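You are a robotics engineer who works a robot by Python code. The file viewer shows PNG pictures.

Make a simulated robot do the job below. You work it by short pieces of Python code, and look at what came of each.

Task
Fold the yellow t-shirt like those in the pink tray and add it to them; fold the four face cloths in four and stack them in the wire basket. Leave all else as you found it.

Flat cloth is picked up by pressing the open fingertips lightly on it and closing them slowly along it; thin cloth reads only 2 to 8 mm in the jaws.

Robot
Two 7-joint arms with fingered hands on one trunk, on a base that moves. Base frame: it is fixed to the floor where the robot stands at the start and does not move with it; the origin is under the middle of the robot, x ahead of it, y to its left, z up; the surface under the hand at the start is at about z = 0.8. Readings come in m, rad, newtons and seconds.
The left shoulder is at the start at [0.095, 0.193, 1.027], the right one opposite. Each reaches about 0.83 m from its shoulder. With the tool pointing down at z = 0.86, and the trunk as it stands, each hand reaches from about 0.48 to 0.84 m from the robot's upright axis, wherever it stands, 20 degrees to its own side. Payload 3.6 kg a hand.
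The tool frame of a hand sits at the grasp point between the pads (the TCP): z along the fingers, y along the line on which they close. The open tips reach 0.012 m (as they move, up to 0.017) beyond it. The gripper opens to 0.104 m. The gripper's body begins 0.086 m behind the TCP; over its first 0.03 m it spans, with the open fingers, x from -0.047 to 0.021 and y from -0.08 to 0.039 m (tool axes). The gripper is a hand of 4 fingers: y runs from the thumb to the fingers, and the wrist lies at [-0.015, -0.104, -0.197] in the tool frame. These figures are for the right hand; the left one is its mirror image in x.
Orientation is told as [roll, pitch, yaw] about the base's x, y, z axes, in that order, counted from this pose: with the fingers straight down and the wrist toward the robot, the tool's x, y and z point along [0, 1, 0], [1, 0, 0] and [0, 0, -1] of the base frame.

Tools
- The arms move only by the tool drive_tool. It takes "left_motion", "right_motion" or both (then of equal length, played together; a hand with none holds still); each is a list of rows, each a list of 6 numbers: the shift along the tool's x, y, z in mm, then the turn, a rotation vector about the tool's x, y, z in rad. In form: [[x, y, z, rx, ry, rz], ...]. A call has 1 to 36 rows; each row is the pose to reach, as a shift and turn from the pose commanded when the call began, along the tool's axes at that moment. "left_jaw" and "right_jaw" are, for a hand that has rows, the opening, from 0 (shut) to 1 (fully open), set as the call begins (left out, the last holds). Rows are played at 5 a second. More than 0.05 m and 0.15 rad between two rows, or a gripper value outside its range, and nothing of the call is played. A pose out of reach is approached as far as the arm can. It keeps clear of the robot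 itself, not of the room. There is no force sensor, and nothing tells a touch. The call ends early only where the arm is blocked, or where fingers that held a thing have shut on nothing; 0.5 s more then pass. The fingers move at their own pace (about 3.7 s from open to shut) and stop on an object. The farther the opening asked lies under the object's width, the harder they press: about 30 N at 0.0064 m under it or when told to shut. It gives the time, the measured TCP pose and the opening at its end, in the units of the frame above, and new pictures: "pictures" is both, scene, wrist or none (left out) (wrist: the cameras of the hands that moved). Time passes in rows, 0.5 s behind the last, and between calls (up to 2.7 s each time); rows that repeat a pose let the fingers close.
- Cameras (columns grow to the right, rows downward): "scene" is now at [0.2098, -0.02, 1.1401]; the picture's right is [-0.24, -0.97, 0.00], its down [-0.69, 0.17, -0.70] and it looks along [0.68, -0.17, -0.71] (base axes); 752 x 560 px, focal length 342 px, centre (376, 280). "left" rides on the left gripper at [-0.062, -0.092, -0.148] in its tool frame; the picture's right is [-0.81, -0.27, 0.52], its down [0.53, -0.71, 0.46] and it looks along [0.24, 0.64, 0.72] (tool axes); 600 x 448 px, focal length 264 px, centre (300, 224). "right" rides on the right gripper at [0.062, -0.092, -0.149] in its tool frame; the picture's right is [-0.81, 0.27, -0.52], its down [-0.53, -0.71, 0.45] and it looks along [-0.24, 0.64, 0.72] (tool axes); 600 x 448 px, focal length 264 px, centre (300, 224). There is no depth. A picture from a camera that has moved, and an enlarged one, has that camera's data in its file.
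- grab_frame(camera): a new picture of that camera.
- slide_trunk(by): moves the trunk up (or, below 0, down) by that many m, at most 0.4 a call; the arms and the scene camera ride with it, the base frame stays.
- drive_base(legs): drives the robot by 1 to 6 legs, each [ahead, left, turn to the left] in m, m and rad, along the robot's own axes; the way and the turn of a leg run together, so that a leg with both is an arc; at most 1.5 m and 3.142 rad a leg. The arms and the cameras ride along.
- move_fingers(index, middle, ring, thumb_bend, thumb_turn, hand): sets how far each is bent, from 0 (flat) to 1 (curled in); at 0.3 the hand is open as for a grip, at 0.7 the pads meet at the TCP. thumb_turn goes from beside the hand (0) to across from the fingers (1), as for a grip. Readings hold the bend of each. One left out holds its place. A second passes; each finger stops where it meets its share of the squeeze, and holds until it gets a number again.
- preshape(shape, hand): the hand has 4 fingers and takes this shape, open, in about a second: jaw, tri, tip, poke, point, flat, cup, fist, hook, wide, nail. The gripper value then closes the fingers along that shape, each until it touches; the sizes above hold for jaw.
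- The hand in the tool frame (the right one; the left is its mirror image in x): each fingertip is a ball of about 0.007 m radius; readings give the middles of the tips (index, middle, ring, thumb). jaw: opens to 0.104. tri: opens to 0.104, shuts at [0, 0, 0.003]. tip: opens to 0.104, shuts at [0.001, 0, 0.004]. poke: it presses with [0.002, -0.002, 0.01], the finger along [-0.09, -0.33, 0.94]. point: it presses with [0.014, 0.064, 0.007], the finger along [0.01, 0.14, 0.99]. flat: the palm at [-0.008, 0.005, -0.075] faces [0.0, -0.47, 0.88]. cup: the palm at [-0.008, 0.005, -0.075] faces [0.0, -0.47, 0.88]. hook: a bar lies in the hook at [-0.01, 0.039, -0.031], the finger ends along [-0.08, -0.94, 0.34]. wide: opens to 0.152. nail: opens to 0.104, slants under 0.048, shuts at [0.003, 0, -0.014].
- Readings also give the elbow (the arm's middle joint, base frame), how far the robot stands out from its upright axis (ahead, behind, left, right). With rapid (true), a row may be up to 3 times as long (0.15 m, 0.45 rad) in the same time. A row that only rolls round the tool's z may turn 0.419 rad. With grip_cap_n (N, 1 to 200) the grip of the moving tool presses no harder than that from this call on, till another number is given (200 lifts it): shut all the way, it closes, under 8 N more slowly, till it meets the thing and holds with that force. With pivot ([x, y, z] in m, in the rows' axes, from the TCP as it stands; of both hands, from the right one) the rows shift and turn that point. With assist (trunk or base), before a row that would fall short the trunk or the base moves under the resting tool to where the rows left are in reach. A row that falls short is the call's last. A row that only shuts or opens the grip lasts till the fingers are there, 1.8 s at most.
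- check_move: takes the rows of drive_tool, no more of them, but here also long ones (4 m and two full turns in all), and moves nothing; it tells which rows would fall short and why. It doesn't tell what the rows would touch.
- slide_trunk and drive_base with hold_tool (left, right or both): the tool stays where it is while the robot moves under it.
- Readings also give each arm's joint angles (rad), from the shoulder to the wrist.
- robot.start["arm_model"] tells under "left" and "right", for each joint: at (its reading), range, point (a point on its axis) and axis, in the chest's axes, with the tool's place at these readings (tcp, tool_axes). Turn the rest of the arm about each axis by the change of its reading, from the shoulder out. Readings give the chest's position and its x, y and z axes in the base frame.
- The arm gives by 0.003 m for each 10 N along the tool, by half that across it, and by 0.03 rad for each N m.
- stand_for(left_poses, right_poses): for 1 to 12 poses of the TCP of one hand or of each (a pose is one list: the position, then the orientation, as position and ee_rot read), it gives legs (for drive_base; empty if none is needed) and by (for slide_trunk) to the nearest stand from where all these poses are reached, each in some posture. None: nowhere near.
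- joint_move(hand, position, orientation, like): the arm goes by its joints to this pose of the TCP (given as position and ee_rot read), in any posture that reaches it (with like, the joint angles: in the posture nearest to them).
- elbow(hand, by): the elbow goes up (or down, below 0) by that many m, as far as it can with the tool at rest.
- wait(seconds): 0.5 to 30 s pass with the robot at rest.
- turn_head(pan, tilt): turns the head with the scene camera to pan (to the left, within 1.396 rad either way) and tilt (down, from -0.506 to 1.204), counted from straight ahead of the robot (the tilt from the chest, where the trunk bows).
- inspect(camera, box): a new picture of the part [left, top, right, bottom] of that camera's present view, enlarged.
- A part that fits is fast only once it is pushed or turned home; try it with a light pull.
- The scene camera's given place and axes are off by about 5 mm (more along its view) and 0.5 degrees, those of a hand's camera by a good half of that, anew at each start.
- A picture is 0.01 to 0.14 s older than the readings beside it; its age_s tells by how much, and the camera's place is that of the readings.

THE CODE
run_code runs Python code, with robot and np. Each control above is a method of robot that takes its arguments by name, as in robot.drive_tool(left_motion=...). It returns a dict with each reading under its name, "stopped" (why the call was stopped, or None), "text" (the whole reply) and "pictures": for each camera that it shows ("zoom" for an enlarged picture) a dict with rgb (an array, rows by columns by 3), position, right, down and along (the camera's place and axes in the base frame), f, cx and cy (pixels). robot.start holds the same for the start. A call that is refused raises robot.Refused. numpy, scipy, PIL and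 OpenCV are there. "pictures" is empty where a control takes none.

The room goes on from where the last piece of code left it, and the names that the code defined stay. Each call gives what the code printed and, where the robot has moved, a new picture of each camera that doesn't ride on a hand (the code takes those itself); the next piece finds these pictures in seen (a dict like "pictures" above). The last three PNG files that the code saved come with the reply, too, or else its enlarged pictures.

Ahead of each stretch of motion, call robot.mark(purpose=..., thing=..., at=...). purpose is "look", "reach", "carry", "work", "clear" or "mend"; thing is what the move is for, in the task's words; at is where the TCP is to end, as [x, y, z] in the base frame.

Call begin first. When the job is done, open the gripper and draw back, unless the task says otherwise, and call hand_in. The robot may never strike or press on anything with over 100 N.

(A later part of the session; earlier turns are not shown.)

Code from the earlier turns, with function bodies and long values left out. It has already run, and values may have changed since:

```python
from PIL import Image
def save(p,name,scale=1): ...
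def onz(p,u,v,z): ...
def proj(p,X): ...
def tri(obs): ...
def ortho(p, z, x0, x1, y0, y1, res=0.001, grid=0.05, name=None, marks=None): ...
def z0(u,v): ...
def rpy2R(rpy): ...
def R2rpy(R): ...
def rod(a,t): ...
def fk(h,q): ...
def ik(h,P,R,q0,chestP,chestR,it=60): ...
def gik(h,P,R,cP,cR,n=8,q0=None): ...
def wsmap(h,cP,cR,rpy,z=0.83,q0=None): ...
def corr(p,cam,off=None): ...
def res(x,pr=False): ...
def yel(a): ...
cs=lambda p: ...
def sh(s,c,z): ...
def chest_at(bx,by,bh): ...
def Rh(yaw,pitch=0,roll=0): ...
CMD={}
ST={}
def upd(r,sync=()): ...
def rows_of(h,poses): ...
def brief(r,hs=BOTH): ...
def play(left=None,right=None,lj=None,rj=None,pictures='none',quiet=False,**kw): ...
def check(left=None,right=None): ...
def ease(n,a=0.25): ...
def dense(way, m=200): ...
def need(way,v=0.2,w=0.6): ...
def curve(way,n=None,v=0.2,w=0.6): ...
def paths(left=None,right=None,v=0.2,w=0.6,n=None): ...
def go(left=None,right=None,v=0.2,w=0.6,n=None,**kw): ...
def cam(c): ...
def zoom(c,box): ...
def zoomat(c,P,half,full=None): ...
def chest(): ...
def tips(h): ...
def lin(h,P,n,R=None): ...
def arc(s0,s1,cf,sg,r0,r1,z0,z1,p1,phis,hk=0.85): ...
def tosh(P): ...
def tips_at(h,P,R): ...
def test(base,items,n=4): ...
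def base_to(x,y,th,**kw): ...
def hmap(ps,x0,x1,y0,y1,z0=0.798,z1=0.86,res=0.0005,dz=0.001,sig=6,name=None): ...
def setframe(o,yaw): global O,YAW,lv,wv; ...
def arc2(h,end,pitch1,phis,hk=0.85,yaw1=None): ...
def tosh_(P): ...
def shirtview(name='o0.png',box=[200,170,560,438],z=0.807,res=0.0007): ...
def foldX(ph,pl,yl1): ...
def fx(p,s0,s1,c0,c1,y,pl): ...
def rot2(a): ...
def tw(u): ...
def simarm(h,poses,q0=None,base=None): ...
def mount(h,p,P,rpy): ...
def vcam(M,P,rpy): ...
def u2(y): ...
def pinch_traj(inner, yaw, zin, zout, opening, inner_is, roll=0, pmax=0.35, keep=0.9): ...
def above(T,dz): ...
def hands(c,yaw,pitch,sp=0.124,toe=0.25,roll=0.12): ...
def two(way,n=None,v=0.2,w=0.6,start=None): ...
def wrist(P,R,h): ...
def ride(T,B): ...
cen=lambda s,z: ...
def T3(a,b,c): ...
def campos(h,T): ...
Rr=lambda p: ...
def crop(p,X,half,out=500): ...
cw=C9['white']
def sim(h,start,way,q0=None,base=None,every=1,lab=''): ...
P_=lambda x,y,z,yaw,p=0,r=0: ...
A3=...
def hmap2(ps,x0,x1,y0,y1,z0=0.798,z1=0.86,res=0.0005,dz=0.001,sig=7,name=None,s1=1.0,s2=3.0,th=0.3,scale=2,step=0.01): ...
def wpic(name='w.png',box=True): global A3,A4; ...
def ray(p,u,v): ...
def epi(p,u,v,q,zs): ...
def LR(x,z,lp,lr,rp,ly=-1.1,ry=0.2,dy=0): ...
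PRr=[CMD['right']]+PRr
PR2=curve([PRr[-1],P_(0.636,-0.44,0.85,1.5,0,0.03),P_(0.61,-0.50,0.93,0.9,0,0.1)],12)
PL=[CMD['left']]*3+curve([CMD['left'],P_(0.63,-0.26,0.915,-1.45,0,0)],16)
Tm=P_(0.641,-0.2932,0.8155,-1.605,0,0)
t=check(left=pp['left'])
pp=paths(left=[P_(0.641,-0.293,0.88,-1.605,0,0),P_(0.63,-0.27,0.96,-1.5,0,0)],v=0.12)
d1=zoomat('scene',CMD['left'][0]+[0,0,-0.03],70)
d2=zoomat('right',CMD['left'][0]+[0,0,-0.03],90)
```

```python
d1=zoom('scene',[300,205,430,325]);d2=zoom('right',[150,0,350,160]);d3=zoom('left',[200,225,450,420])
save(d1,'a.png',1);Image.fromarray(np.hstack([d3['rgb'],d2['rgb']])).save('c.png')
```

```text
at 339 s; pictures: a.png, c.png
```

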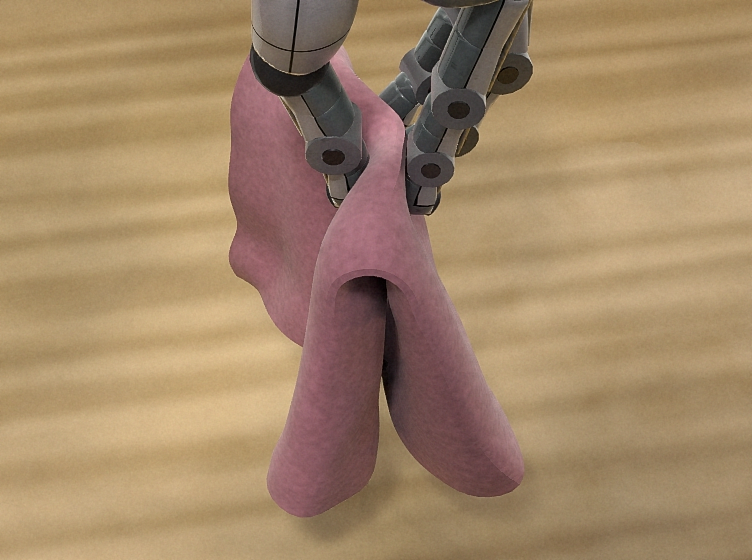

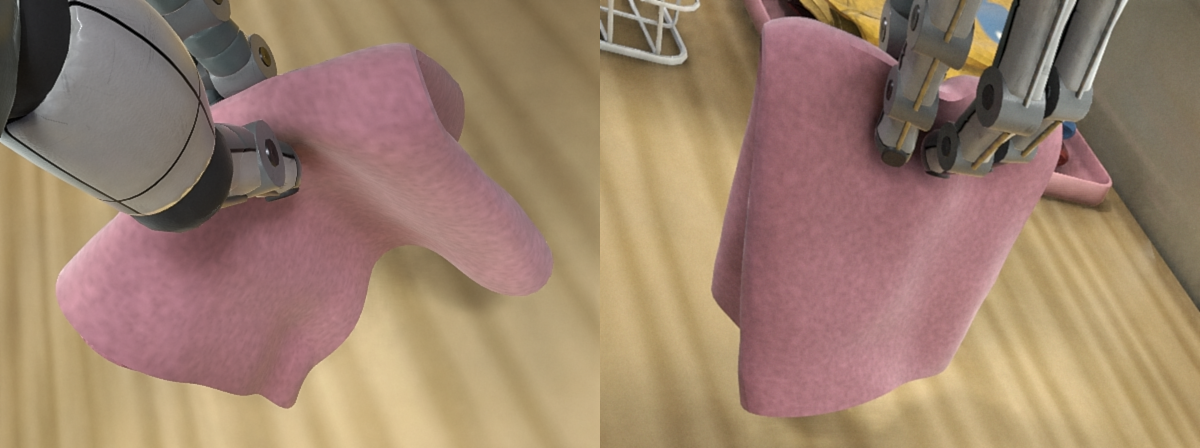

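```python
print(tri([(d1,300,512),(d3,535,285),(d2,116,295)]),tri([(d1,505,490),(d2,152,410)]),tri([(d1,238,270),(d3,290,406)]))
print('spine top',tri([(d1,370,268),(d3,412,46),(d2,168,22)]))
BC=np.array([0.495,0.145]);BH=0.14
def bk(s,z,yaw,p=0,c=0,r=0):
    return (np.r_[BC+s*u2(yaw)+c*u2(yaw+np.pi/2),z],Rh(yaw,p,r))
for yw in(BH-np.pi/2,BH):
    q=sim('left',CMD['left'],[P_(0.58,-0.05,1.04,(yw-1.5)/2),bk(-0.04,1.03,yw),bk(-0.06,0.905,yw,0.2),bk(-0.02,0.885,yw,0.3),bk(0.03,0.825,yw,0.2),bk(0.03,0.98,yw,0)])
```

```text
(array([ 0.58737881, -0.22566674,  0.84198484]), [0.0045, 0.005, 0.0037]) (array([ 0.58674397, -0.30168988,  0.8474011 ]), [0.0005, 0.0005]) (array([ 0.69290727, -0.2107702 ,  0.8549572 ]), [0.0013, 0.0013])
spine top (array([ 0.57983182, -0.25903898,  0.97066073]), [0.0014, 0.0017, 0.0014])
 l [ 0.58 -0.05  1.04] [ 0.    0.   -1.47] maxerr 0.0005 q [ 1.97  0.95 -1.34  1.63  2.03 -1.32 -0.85] el [0.338 0.199 1.185] minelz 1.155
 l [0.489 0.185 1.03 ] [ 0.    0.   -1.43] maxerr 0.0002 q [ 1.9   1.42 -1.3   1.47  2.18 -1.6  -1.38] el [0.204 0.26  1.188] minelz 1.184
 l [0.487 0.204 0.905] [ 0.    0.2  -1.43] maxerr 0.0004 q [ 1.73  1.4  -1.44  1.52  1.98 -1.33 -1.46] el [0.208 0.258 1.169] minelz 1.169
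 l [0.492 0.165 0.885] [ 0.    0.3  -1.43] maxerr 0.0002 q [ 1.72  1.35 -1.47  1.67  1.82 -1.25 -1.25] el [0.222 0.255 1.163] minelz 1.163
 l [0.499 0.115 0.825] [ 0.    0.2  -1.43] maxerr 0.0001 q [ 1.6   1.26 -1.52  1.64  1.86 -1.05 -1.27] el [0.242 0.246 1.14 ] minelz 1.140
 l [0.499 0.115 0.98 ] [ 0.    0.   -1.43] maxerr 0.0003 q [ 1.8   1.39 -1.35  1.68  2.14 -1.36 -1.27] el [0.212 0.258 1.177] minelz 1.142
 l [ 0.58 -0.05  1.04] [ 0.    0.   -0.68] maxerr 0.0003 q [ 2.11  1.09 -1.51  2.    1.53 -1.04  0.2 ] el [0.299 0.225 1.204] minelz 1.156
 l [0.455 0.139 1.03 ] [0.   0.   0.14] maxerr 0.0005 q [ 2.13  1.79 -1.51  2.37  1.25 -1.2   0.73] el [0.09  0.261 1.187] minelz 1.187
 l [0.436 0.137 0.905] [0.   0.2  0.14] maxerr 0.0005 q [ 1.95  1.7  -1.76  2.28  1.07 -1.03  0.81] el [0.117 0.264 1.185] minelz 1.185
 l [0.475 0.142 0.885] [0.   0.3  0.14] maxerr 0.0001 q [ 1.94  1.51 -1.77  2.06  1.19 -1.06  0.75] el [0.176 0.264 1.18 ] minelz 1.180
 l [0.525 0.149 0.825] [0.   0.2  0.14] maxerr 0.0002 q [ 1.83  1.36 -1.84  1.87  1.02 -0.81  0.85] el [0.219 0.256 1.163] minelz 1.163
 l [0.525 0.149 0.98 ] [0.   0.   0.14] maxerr 0.0005 q [ 2.06  1.58 -1.65  2.15  1.11 -1.04  0.78] el [0.154 0.265 1.188] minelz 1.165
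at 339 s; pictures: none, as the robot has not moved
```

```python
YA=BH-np.pi/2
pp=paths(left=[P_(0.60,-0.13,1.045,-1.47),bk(-0.10+0.12,1.06,YA,0,-0.01),bk(-0.03,1.0,YA,0.0,-0.01),bk(-0.04,0.945,YA,0.1,-0.01),bk(-0.066,0.930,YA,0.2,-0.01)],v=0.18)
for P,R in pp['left']: print(P.round(3),end=' ')
t=check(left=pp['left'])
if 'short' not in t:
    robot.mark(purpose='carry',thing='pink face cloth',at=pp['left'][-1][0].round(3).tolist())
    upd(robot.turn_head(pan=0.45,tilt=0.85))
    play(**pp)
    d1=zoomat('scene',[0.495,0.16,0.86],110);wpic(box=False);save(d1,'a.png',1.2)
```

```text
[ 0.629 -0.263  0.966] [ 0.628 -0.252  0.975] [ 0.625 -0.236  0.988] [ 0.621 -0.217  1.003] [ 0.616 -0.193  1.02 ] [ 0.609 -0.163  1.036] [ 0.6   -0.13   1.045] [ 0.589 -0.097  1.049] [ 0.575 -0.065  1.051] [ 0.559 -0.034  1.054] [ 0.543 -0.003  1.056] [0.527 0.028 1.057] [0.511 0.059 1.059] [0.497 0.091 1.06 ] [0.488 0.125 1.06 ] [0.484 0.152 1.04 ] [0.481 0.17  1.01 ] [0.48  0.177 0.981] [0.48  0.18  0.956] [0.479 0.187 0.94 ] [0.477 0.2   0.933] [0.476 0.209 0.93 ] check: every row is in reach
left fingertips at the last pose, as now bent (base frame): [[0.469, 0.206, 0.925], [0.487, 0.209, 0.924], [0.503, 0.212, 0.929], [0.473, 0.225, 0.929]]
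left [0.4755, 0.2081, 0.9299] [0.002, 0.197, -1.433] w 0.0 err mm [-0.4 -0.9 -0.1] q [1.67, 1.44, -1.31, 1.56, 1.97, -1.4, -1.44] el [0.194, 0.261, 1.174]
["left joints allow a turn about the tool's z of: [2.094, -3.665]"]
at 345 s; pictures: scene, w.png, a.png
```

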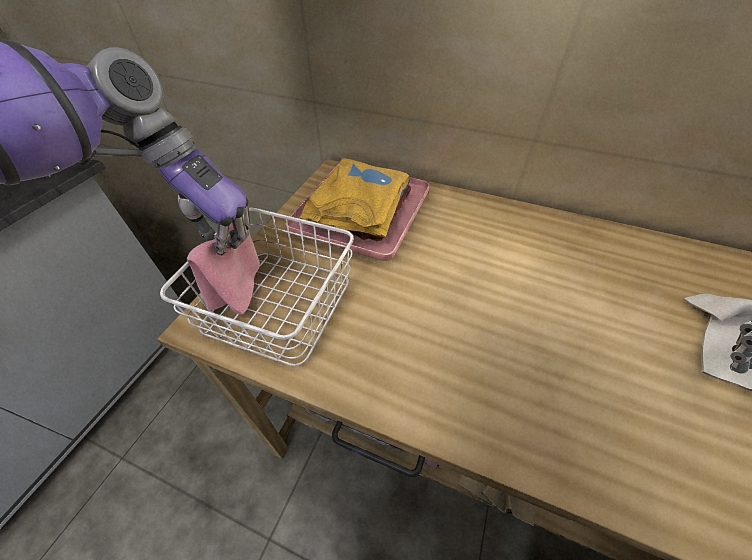

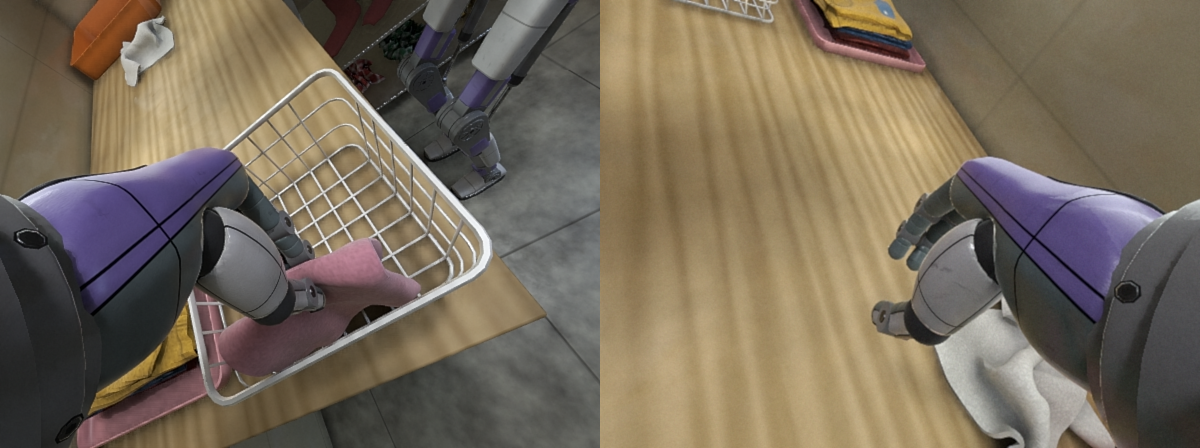

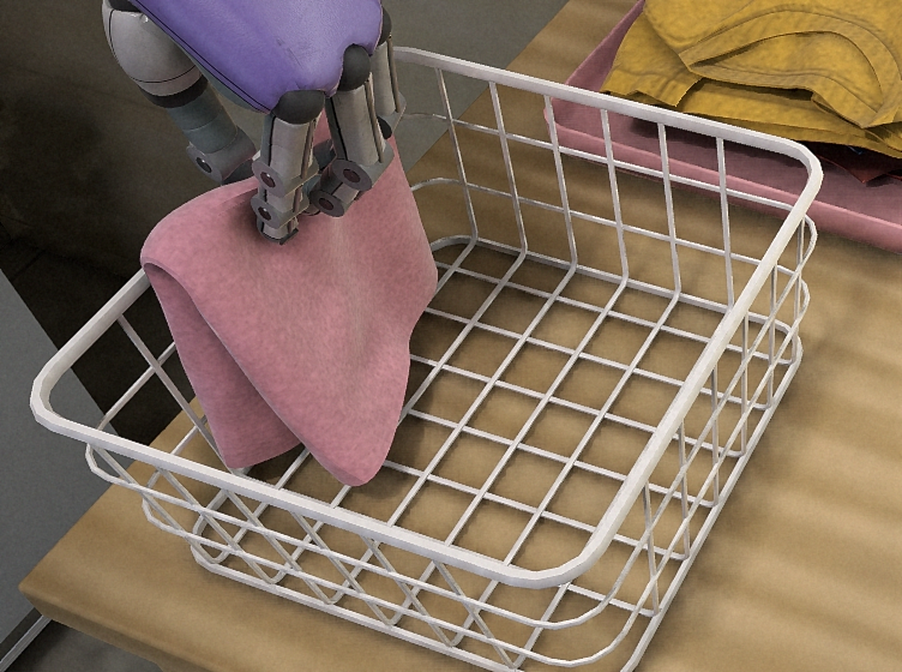

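```python
for z in(0.81,0.82,0.83):
    X=onz(d1,357/1.2,484/1.2,z);print(X.round(3),'s',((X[:2]-BC)@u2(YA)).round(3),'c',((X[:2]-BC)@u2(YA+np.pi/2)).round(3),proj(A3,X).round(0))
for u,v in[(470,243),(525,250),(680,295),(412,412),(388,466)]:
    X=onz(d1,u/1.2,v/1.2,0.806);print(X.round(3),'s',((X[:2]-BC)@u2(YA)).round(3),'c',((X[:2]-BC)@u2(YA+np.pi/2)).round(3))
print('NL rim',tri([(d1,34/1.2,398/1.2),(A3,491,252)]),'NR rim',tri([(d1,568/1.2,578/1.2),(A3,327,70)]))
```

```text
[0.438 0.181 0.81 ] s -0.043 c -0.051 [377. 253.]
[0.435 0.173 0.82 ] s -0.036 c -0.056 [376. 243.]
[0.431 0.166 0.83 ] s -0.029 c -0.061 [375. 232.]
[0.576 0.238 0.806] s -0.08 c 0.093
[0.585 0.211 0.806] s -0.052 c 0.099
[0.598 0.126 0.806] s 0.033 c 0.099
[0.481 0.19  0.806] s -0.046 c -0.007
[0.453 0.179 0.806] s -0.039 c -0.036
NL rim (array([0.37146061, 0.23223342, 0.9105107 ]), [0.0015, 0.0015]) NR rim (array([0.40488265, 0.02075851, 0.90725272]), [0.0018, 0.0018])
at 345 s; pictures: none, as the robot has not moved
```

```python
pp=paths(left=[bk(-0.070,0.920,YA,0.4,-0.008),bk(-0.045,0.908,YA,0.45,-0.008),bk(-0.005,0.887,YA,0.4,-0.008),bk(0.028,0.857,YA,0.22,-0.008),bk(0.048,0.830,YA,0.08,-0.008)],v=0.08)
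t=check(left=pp['left'])
if 'short' not in t:
    play(**pp)
    d1=zoomat('scene',[0.495,0.14,0.85],100);A3=cam('left');save(d1,'a.png',1.2);save(A3,'w.png',1.5)
```

```text
check: every row is in reach
left fingertips at the last pose, as now bent (base frame): [[0.487, 0.093, 0.826], [0.505, 0.096, 0.825], [0.521, 0.1, 0.829], [0.492, 0.112, 0.827]]
left [0.4935, 0.0953, 0.8307] [0.002, 0.08, -1.428] w 0.0 err mm [-0.3 -1.1  0.7] q [1.43, 1.28, -1.32, 1.66, 1.95, -1.05, -1.33] el [0.229, 0.248, 1.13]
["left joints allow a turn about the tool's z of: [2.269, -0.698]"]
at 348 s; pictures: scene, a.png, w.png
```

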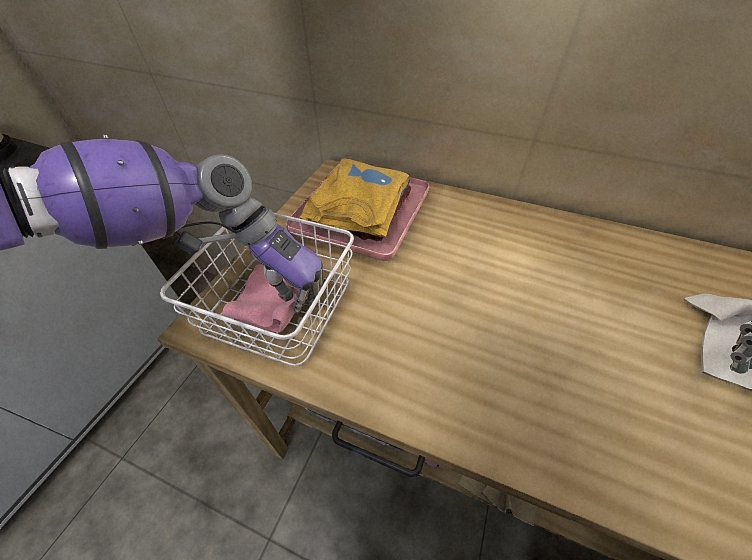

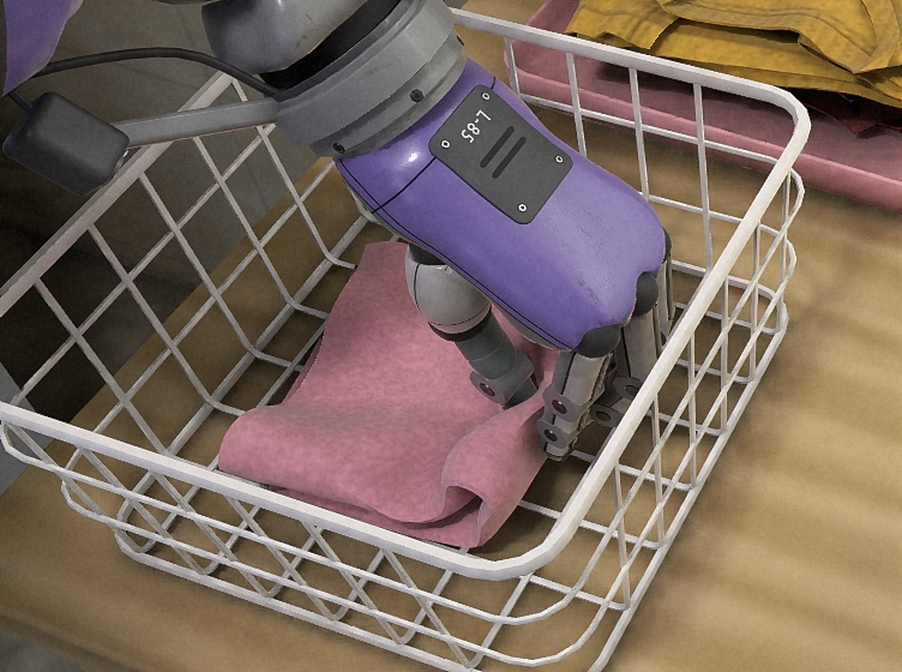

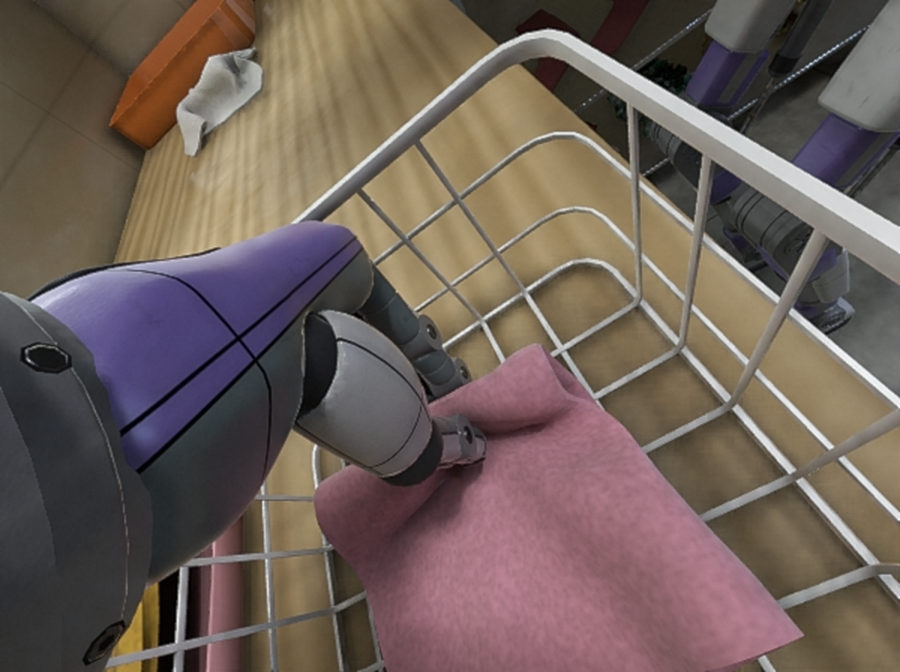

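```python
PL=[CMD['left']]+curve([CMD['left'],bk(0.054,0.838,YA,-0.2,-0.008)],6)
PL+=curve([PL[-1],bk(0.056,0.865,YA,-0.2,-0.008),bk(0.04,0.95,YA,-0.05,-0.008)],7)
t=check(left=PL)
if 'short' not in t:
    robot.mark(purpose='clear',thing='pink face cloth',at=PL[-1][0].round(3).tolist())
    play(left=PL,lj=0.33)
    d1=zoomat('scene',[0.495,0.14,0.83],80);A3=zoomat('left',[0.495,0.14,0.82],150);save(d1,'a.png',1.2);save(A3,'w.png',1.5)
```

```text
check: every row is in reach
left fingertips at the last pose, as now bent (base frame): [[0.486, 0.099, 0.946], [0.504, 0.102, 0.945], [0.52, 0.107, 0.949], [0.49, 0.118, 0.945]]
left [0.4921, 0.1035, 0.9498] [0.002, -0.052, -1.431] w 0.0355 err mm [-0.6 -0.8 -0.2] q [1.53, 1.4, -1.16, 1.7, 2.15, -1.28, -1.32] el [0.205, 0.258, 1.163]
["left joints allow a turn about the tool's z of: [2.269, -3.491]"]
at 355 s; pictures: scene, a.png, w.png
```

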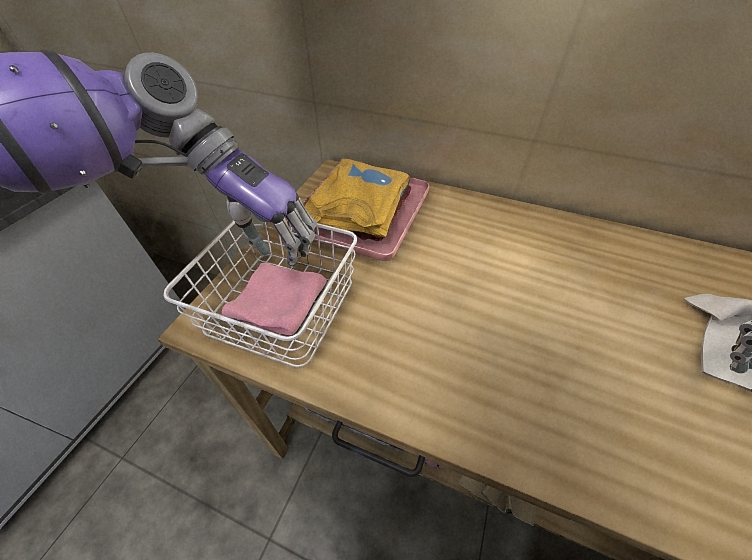

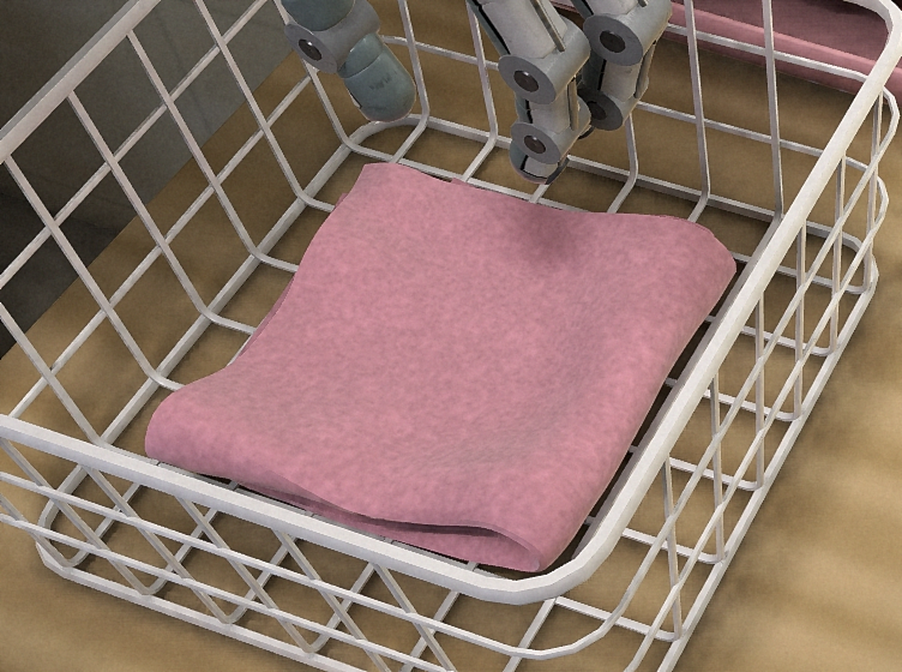

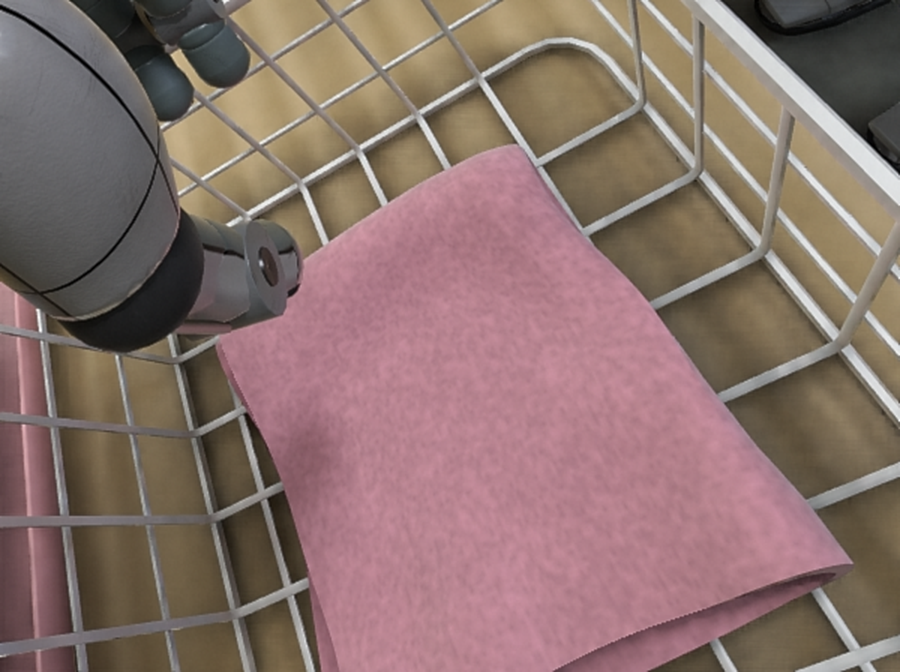

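```python
S=cam('scene');Lf=cam('left')
e1=zoomat('left',[0.48,0.2,0.815],110);e2=zoomat('scene',[0.44,0.17,0.815],35)
Image.fromarray(np.hstack([e1['rgb'],e2['rgb'][56:504]])).save('c.png')
_=hmap2([d1,A3,Lf],0.40,0.60,0.04,0.25,res=0.0006,z1=0.86,scale=2,step=0.012,name='h.png')
```

```text
at 355 s; pictures: c.png, h.png
```

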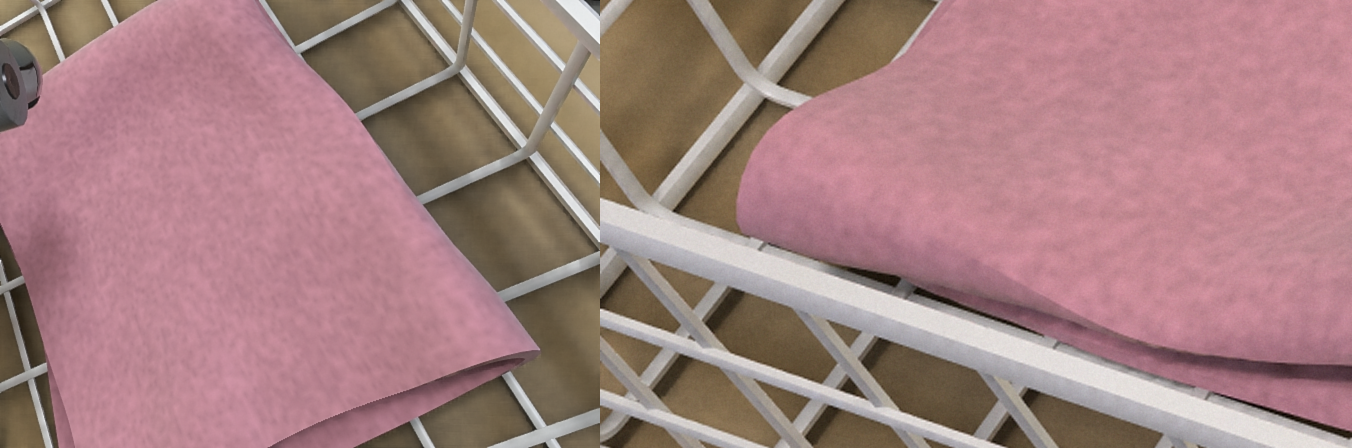

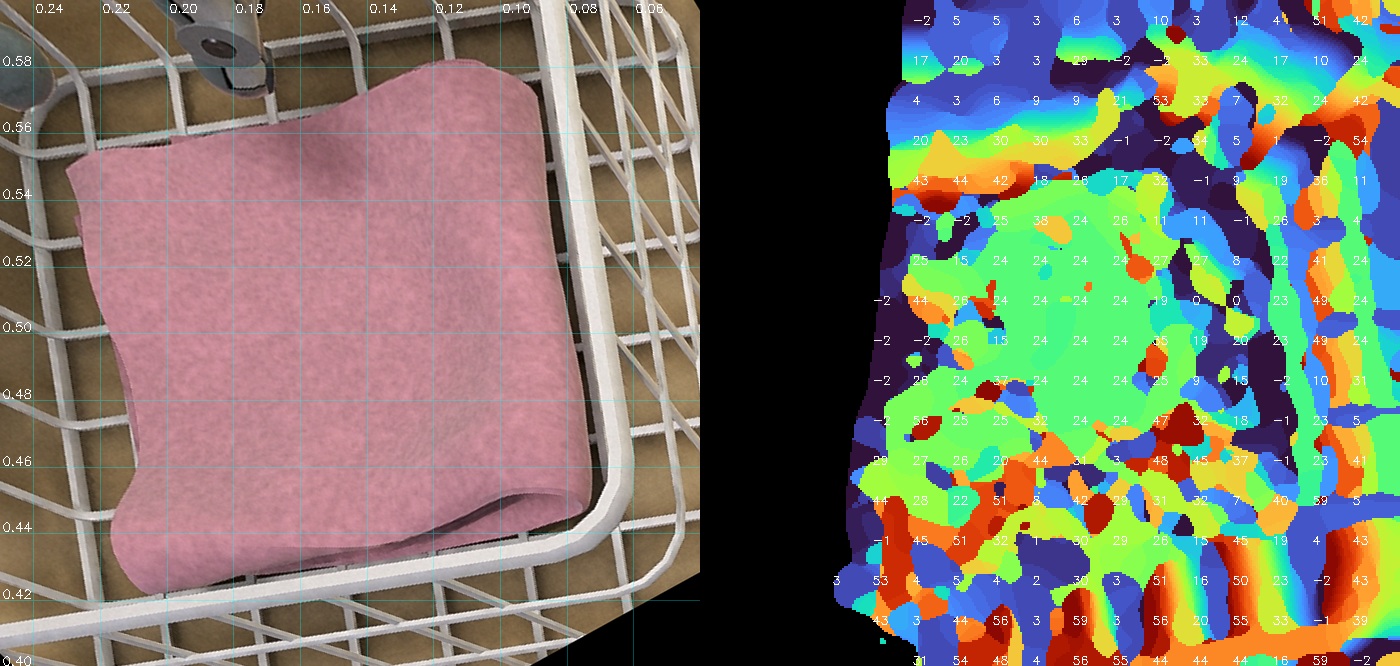

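```python
robot.mark(purpose='look',thing='white face cloth',at=CMD['right'][0].round(3).tolist())
upd(robot.turn_head(pan=-0.25,tilt=0.85))
Wc=[0.78,-0.6,0.82]
Z3=zoomat('scene',Wc,75);save(Z3,'z3.png',1.2)
A3=zoomat('left',Wc,45);A4=cam('right');Image.fromarray(np.hstack([A3['rgb'],A4['rgb']])).save('w.png')
```

```text
at 357 s; pictures: scene, z3.png, w.png
```

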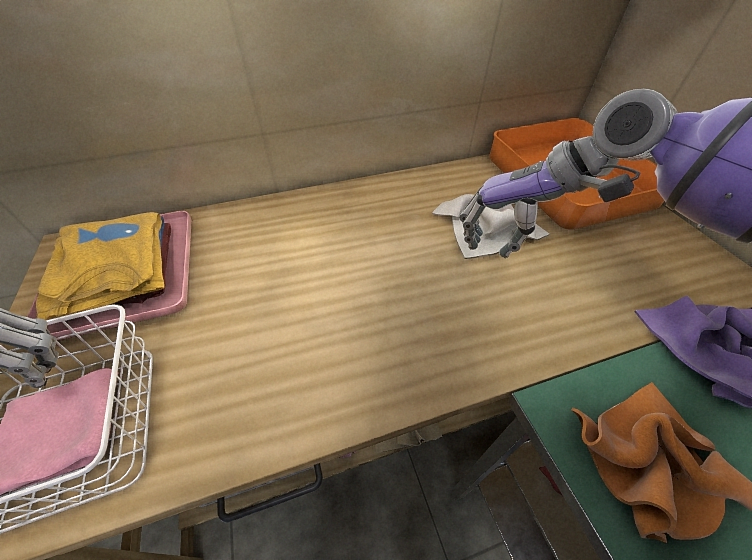

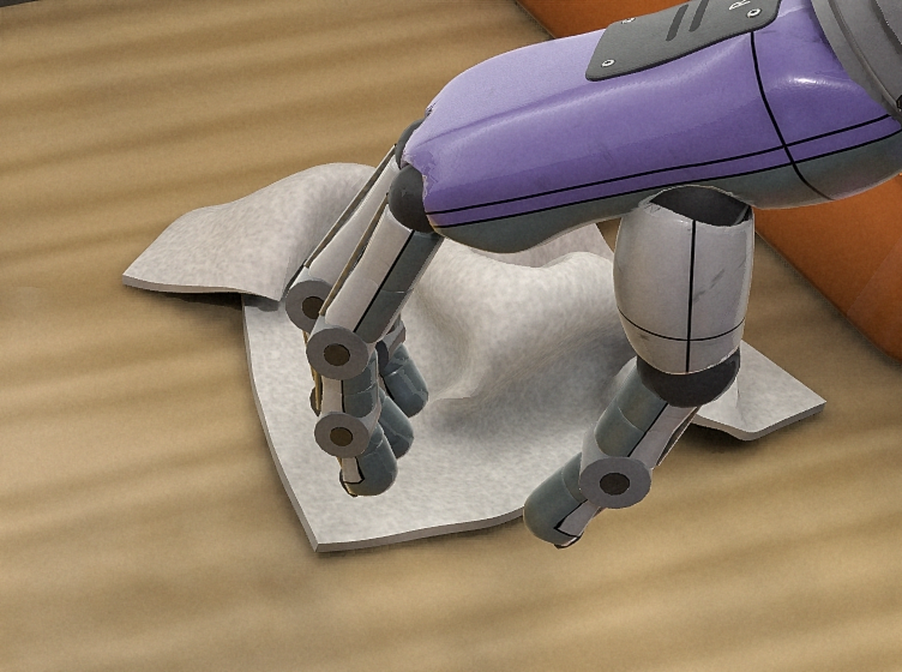

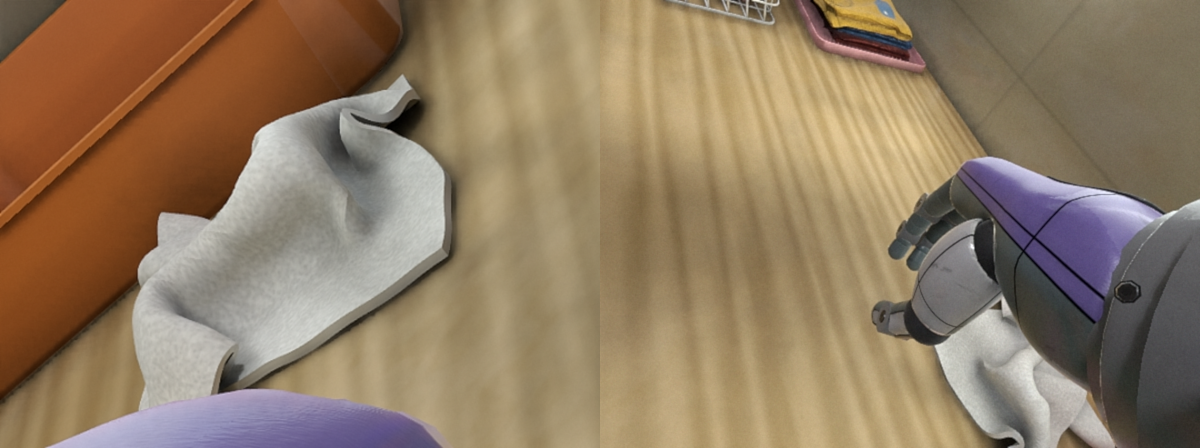

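```python
print('N',tri([(Z3,317/1.2,544/1.2),(A3,443,250)]),onz(Z3,317/1.2,544/1.2,0.806))
print('L',tri([(Z3,123/1.2,275/1.2),(cw,54,306)]))
ortho(Z3,0.807,0.66,0.9,-0.76,-0.46,res=0.0004,name='o.png')
q=sim('right',CMD['right'],[P_(0.70,-0.55,0.88,-0.9),P_(0.715,-0.56,0.813,-1.0,0),P_(0.6,-0.42,0.83,-0.9,-0.1),P_(0.51,-0.30,0.83,-0.7,-0.1)])
q=sim('left',CMD['left'],[P_(0.6,-0.1,1.0,-1.2),P_(0.67,-0.24,0.813,-1.2),P_(0.67,-0.24,0.813,-0.8)])
```

```text
N (array([ 0.70572179, -0.52271906,  0.80549171]), [0.0003, 0.0003]) [ 0.70488778 -0.522354    0.806     ]
L (array([ 0.85703529, -0.50192118,  0.80485023]), [0.0001, 0.0001])
 r [ 0.7  -0.55  0.88] [ 0.   0.  -0.9] maxerr 0.0003 q [ 1.5   0.83 -1.14  1.52  0.58 -1.57  1.56] el [ 0.38  -0.634  1.085] minelz 1.085
 r [ 0.715 -0.56   0.813] [ 0.  0. -1.] maxerr 0.0002 q [ 1.44  0.72 -1.17  1.28  0.51 -1.45  1.64] el [ 0.39  -0.606  1.06 ] minelz 1.060
 r [ 0.6  -0.42  0.83] [ 0.  -0.1 -0.9] maxerr 0.0004 q [ 1.34  0.66 -1.28  1.88  0.34 -1.92  1.97] el [ 0.382 -0.591  1.029] minelz 1.029
 r [ 0.51 -0.3   0.83] [-0.  -0.1 -0.7] maxerr 0.0004 q [ 1.7   0.39 -1.86  2.06  0.65 -1.98  2.47] el [ 0.45  -0.509  1.086] minelz 1.024
 l [ 0.6 -0.1  1. ] [ 0.   0.  -1.2] maxerr 0.0002 q [ 1.79  0.86 -1.23  1.73  1.71 -1.17 -0.45] el [0.354 0.182 1.148] minelz 1.145
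 l [ 0.67  -0.24   0.813] [ 0.   0.  -1.2] maxerr 0.0003 q [ 1.58  0.31 -1.38  1.11  1.52 -0.87 -0.61] el [0.419 0.034 1.063] minelz 1.063
 l [ 0.67  -0.24   0.813] [ 0.   0.  -0.8] maxerr 0.0004 q [ 1.58  0.37 -1.46  1.33  1.08 -0.78  0.15] el [0.413 0.052 1.064] minelz 1.063
at 357 s; pictures: o.png
```

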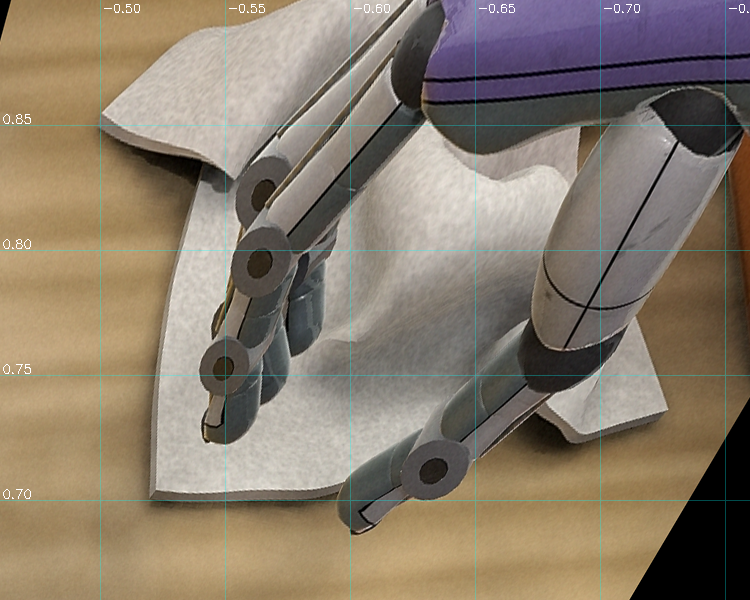

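```python
TR=pinch_traj([0.750,-0.540],0.0,0.8092,0.8090,0.27,'fingers',roll=0.0,keep=0.8)
print(TR[0][0],TR[-1][0],len(TR))
pp=paths(right=[P_(0.70,-0.535,0.88,0.2,0,0.03),above(TR[0],0.025),TR[0]],left=[bk(0.08,1.0,YA,0,0.02),P_(0.60,-0.10,0.99,-1.3)],v=0.16,w=0.65)
t=check(left=pp['left'],right=pp['right']+TR)
if 'short' not in t:
    robot.mark(purpose='reach',thing='corner of the white face cloth',at=TR[0][0].round(3).tolist())
    play(**pp,rj=0.27)
    d0=zoomat('right',CMD['right'][0],70)
    play(right=TR+[TR[-1]]*3,rj=0,grip_cap_n=30)
    d1=zoomat('right',CMD['right'][0],70);print(ST['right_fingertips'])
    c2=zoomat('left',CMD['right'][0],25);c3=zoomat('scene',CMD['right'][0],40)
    Image.fromarray(np.vstack([np.hstack([d0['rgb'],d1['rgb']]),np.hstack([c2['rgb'],c3['rgb'][56:504,76:676]])])).save('c.png')
```

```text
[ 0.72894265 -0.54        0.81279996] [ 0.73934658 -0.54        0.81279971] 6
check: every row is in reach
left fingertips at the last pose, as now bent (base frame): [[0.6, -0.125, 0.986], [0.617, -0.122, 0.986], [0.633, -0.117, 0.99], [0.593, -0.077, 0.987]]
right fingertips at the last pose, as now bent (base frame): [[0.762, -0.535, 0.81], [0.762, -0.552, 0.81], [0.763, -0.569, 0.812], [0.715, -0.541, 0.809]]
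left [0.5991, -0.1013, 0.9901] [-0.002, 0.0, -1.304] w 0.0355 err mm [-0.9 -1.3  0.1] q [1.81, 0.84, -1.27, 1.68, 1.78, -1.18, -0.6] el [0.359, 0.177, 1.148]
right [0.7291, -0.5405, 0.8146] [0.0, -0.01, 0.0] w 0.0277 err mm [ 0.2 -0.5  1.8] q [1.4, 0.9, -1.16, 1.34, 0.86, -0.81, 0.61] el [0.357, -0.6511, 1.073]
["left joints allow a turn about the tool's z of: [2.443, -3.316]", "right joints allow a turn about the tool's z of: [1.745, -1.047]"]
right [0.7393, -0.5402, 0.8154] [0.002, -0.012, 0.0] w 0.0 err mm [-0.  -0.2  2.6] q [1.41, 0.87, -1.16, 1.28, 0.88, -0.81, 0.58] el [0.364, -0.644, 1.072]
["right joints allow a turn about the tool's z of: [1.571, -1.047]"]
[[0.0067, 0.0039, 0.0052], [-0.0091, 0.0034, 0.0041], [-0.0285, -0.0005, 0.0007], [0.0014, -0.0093, 0.0044]]
at 363 s; pictures: scene, c.png
```

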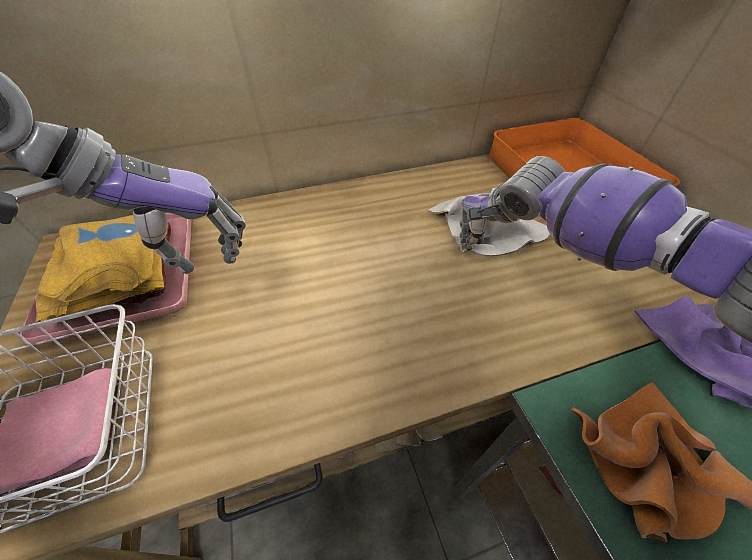

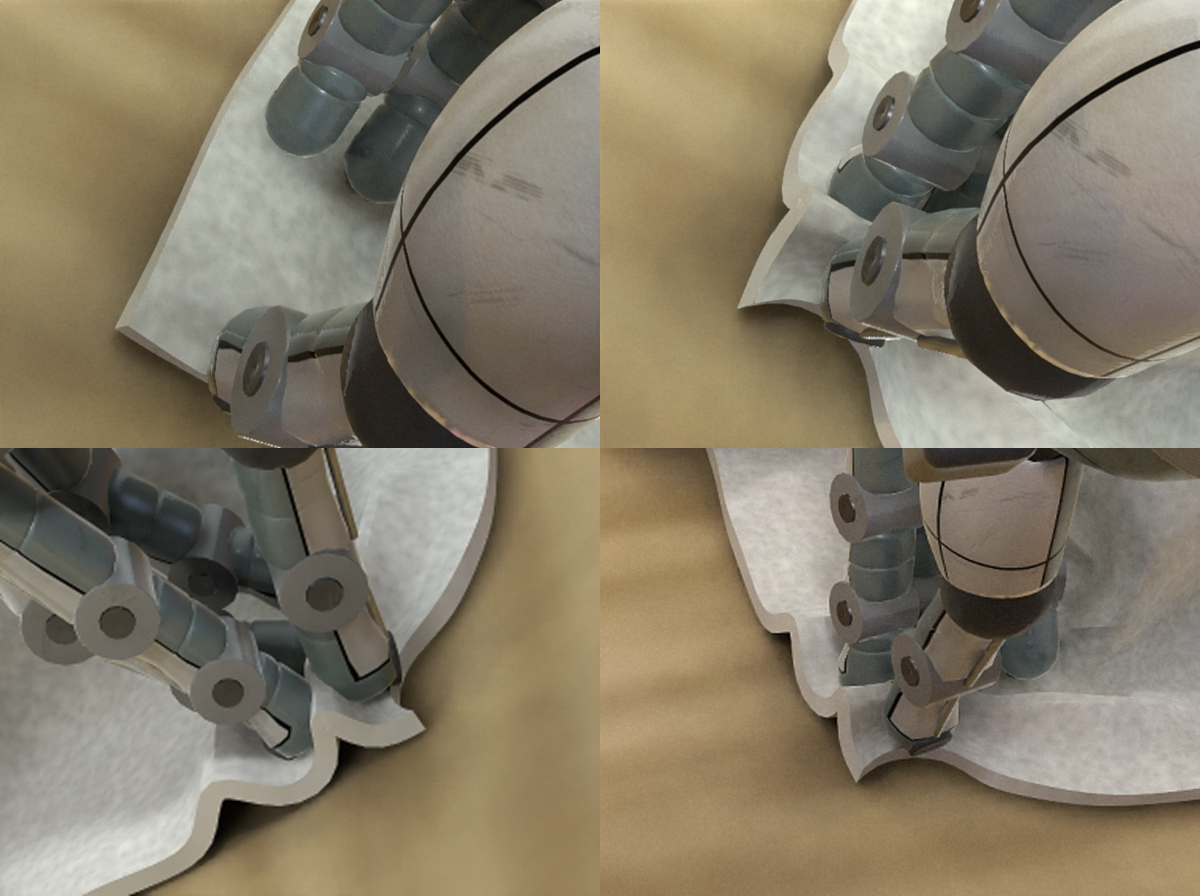

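```python
robot.mark(purpose='carry',thing='white face cloth',at=[0.53,-0.33,0.835])
play(right=curve([CMD['right'],P_(0.735,-0.536,0.828,0,-0.08),P_(0.705,-0.51,0.835,0,-0.15)],5))
d1=zoomat('right',CMD['right'][0],70);print(ST['right_fingertips'])
c2=zoomat('left',CMD['right'][0],25)
Image.fromarray(np.hstack([c2['rgb'],d1['rgb']])).save('c.png')
```

```text
right [0.7049, -0.5104, 0.8355] [0.0, -0.147, -0.003] w 0.0 err mm [-0.1 -0.4  0.5] q [1.28, 0.99, -1.1, 1.64, 0.57, -0.84, 0.91] el [0.328, -0.671, 1.069]
["right joints allow a turn about the tool's z of: [2.443, -0.524]"]
[[0.0067, 0.0039, 0.0052], [-0.0096, 0.0031, 0.0038], [-0.0285, -0.0005, 0.0007], [0.0014, -0.0093, 0.0044]]
at 364 s; pictures: scene, c.png
```

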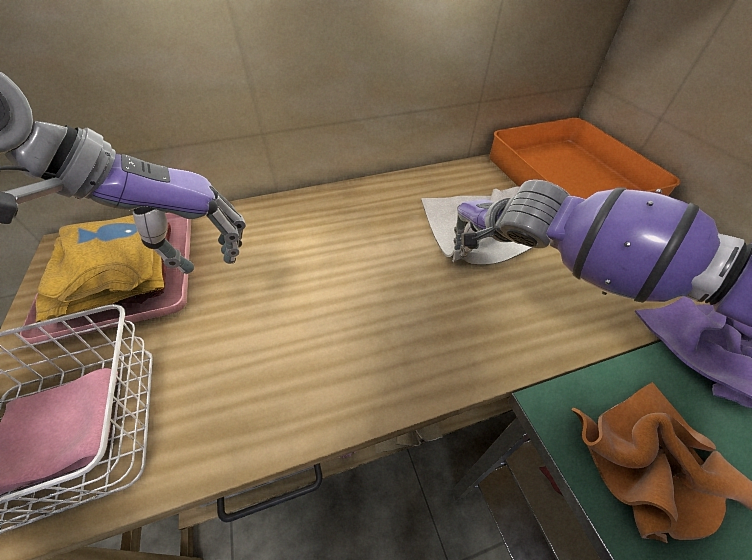

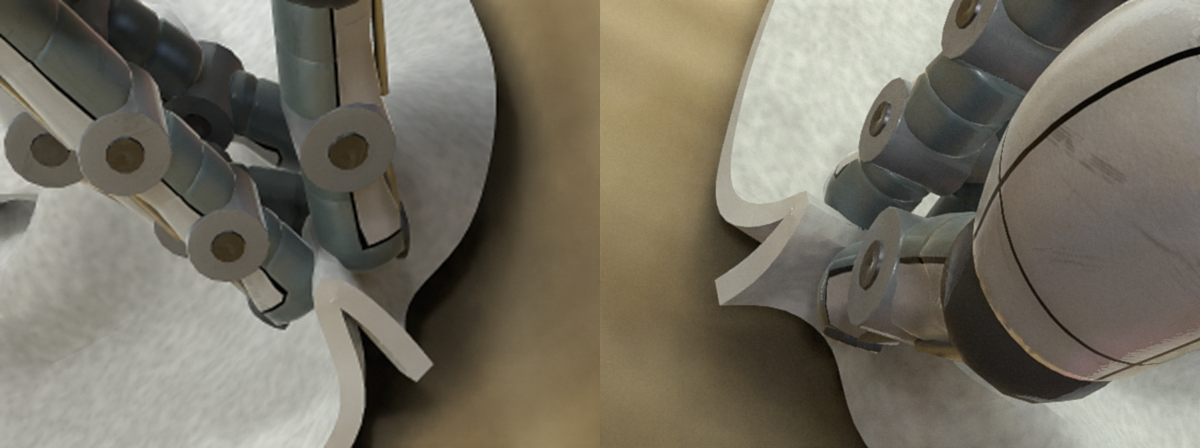

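```python
pp=paths(right=[P_(0.655,-0.36,0.835,0.2,-0.15),P_(0.585,-0.29,0.835,0.45,-0.15),P_(0.505,-0.30,0.835,0.6,-0.15)],left=[P_(0.66,-0.10,0.95,-1.15,0,0)],v=0.14)
t=check(**pp)
if 'short' not in t:
    play(**pp,lj=0.3)
    Z3=zoomat('scene',[0.65,-0.33,0.81],130);save(Z3,'z3.png',1.2);wpic(box=False)
```

```text
check: every row is in reach
left fingertips at the last pose, as now bent (base frame): [[0.664, -0.125, 0.946], [0.68, -0.119, 0.946], [0.696, -0.112, 0.95], [0.65, -0.078, 0.947]]
right fingertips at the last pose, as now bent (base frame): [[0.505, -0.292, 0.831], [0.514, -0.308, 0.832], [0.52, -0.324, 0.835], [0.496, -0.305, 0.83]]
left [0.6602, -0.1008, 0.9501] [-0.003, -0.002, -1.155] w 0.03 err mm [ 0.2 -0.8  0.1] q [1.78, 0.72, -1.31, 1.43, 1.73, -1.08, -0.6] el [0.383, 0.148, 1.135]
right [0.5041, -0.3002, 0.8356] [0.005, -0.147, 0.6] w 0.0 err mm [-0.9 -0.2  0.6] q [1.16, 0.95, -1.29, 2.3, 0.31, -1.0, 0.92] el [0.315, -0.662, 1.038]
["left joints allow a turn about the tool's z of: [1.222, -3.491]", "right joints allow a turn about the tool's z of: [1.222, -4.538]"]
at 368 s; pictures: scene, z3.png, w.png
```

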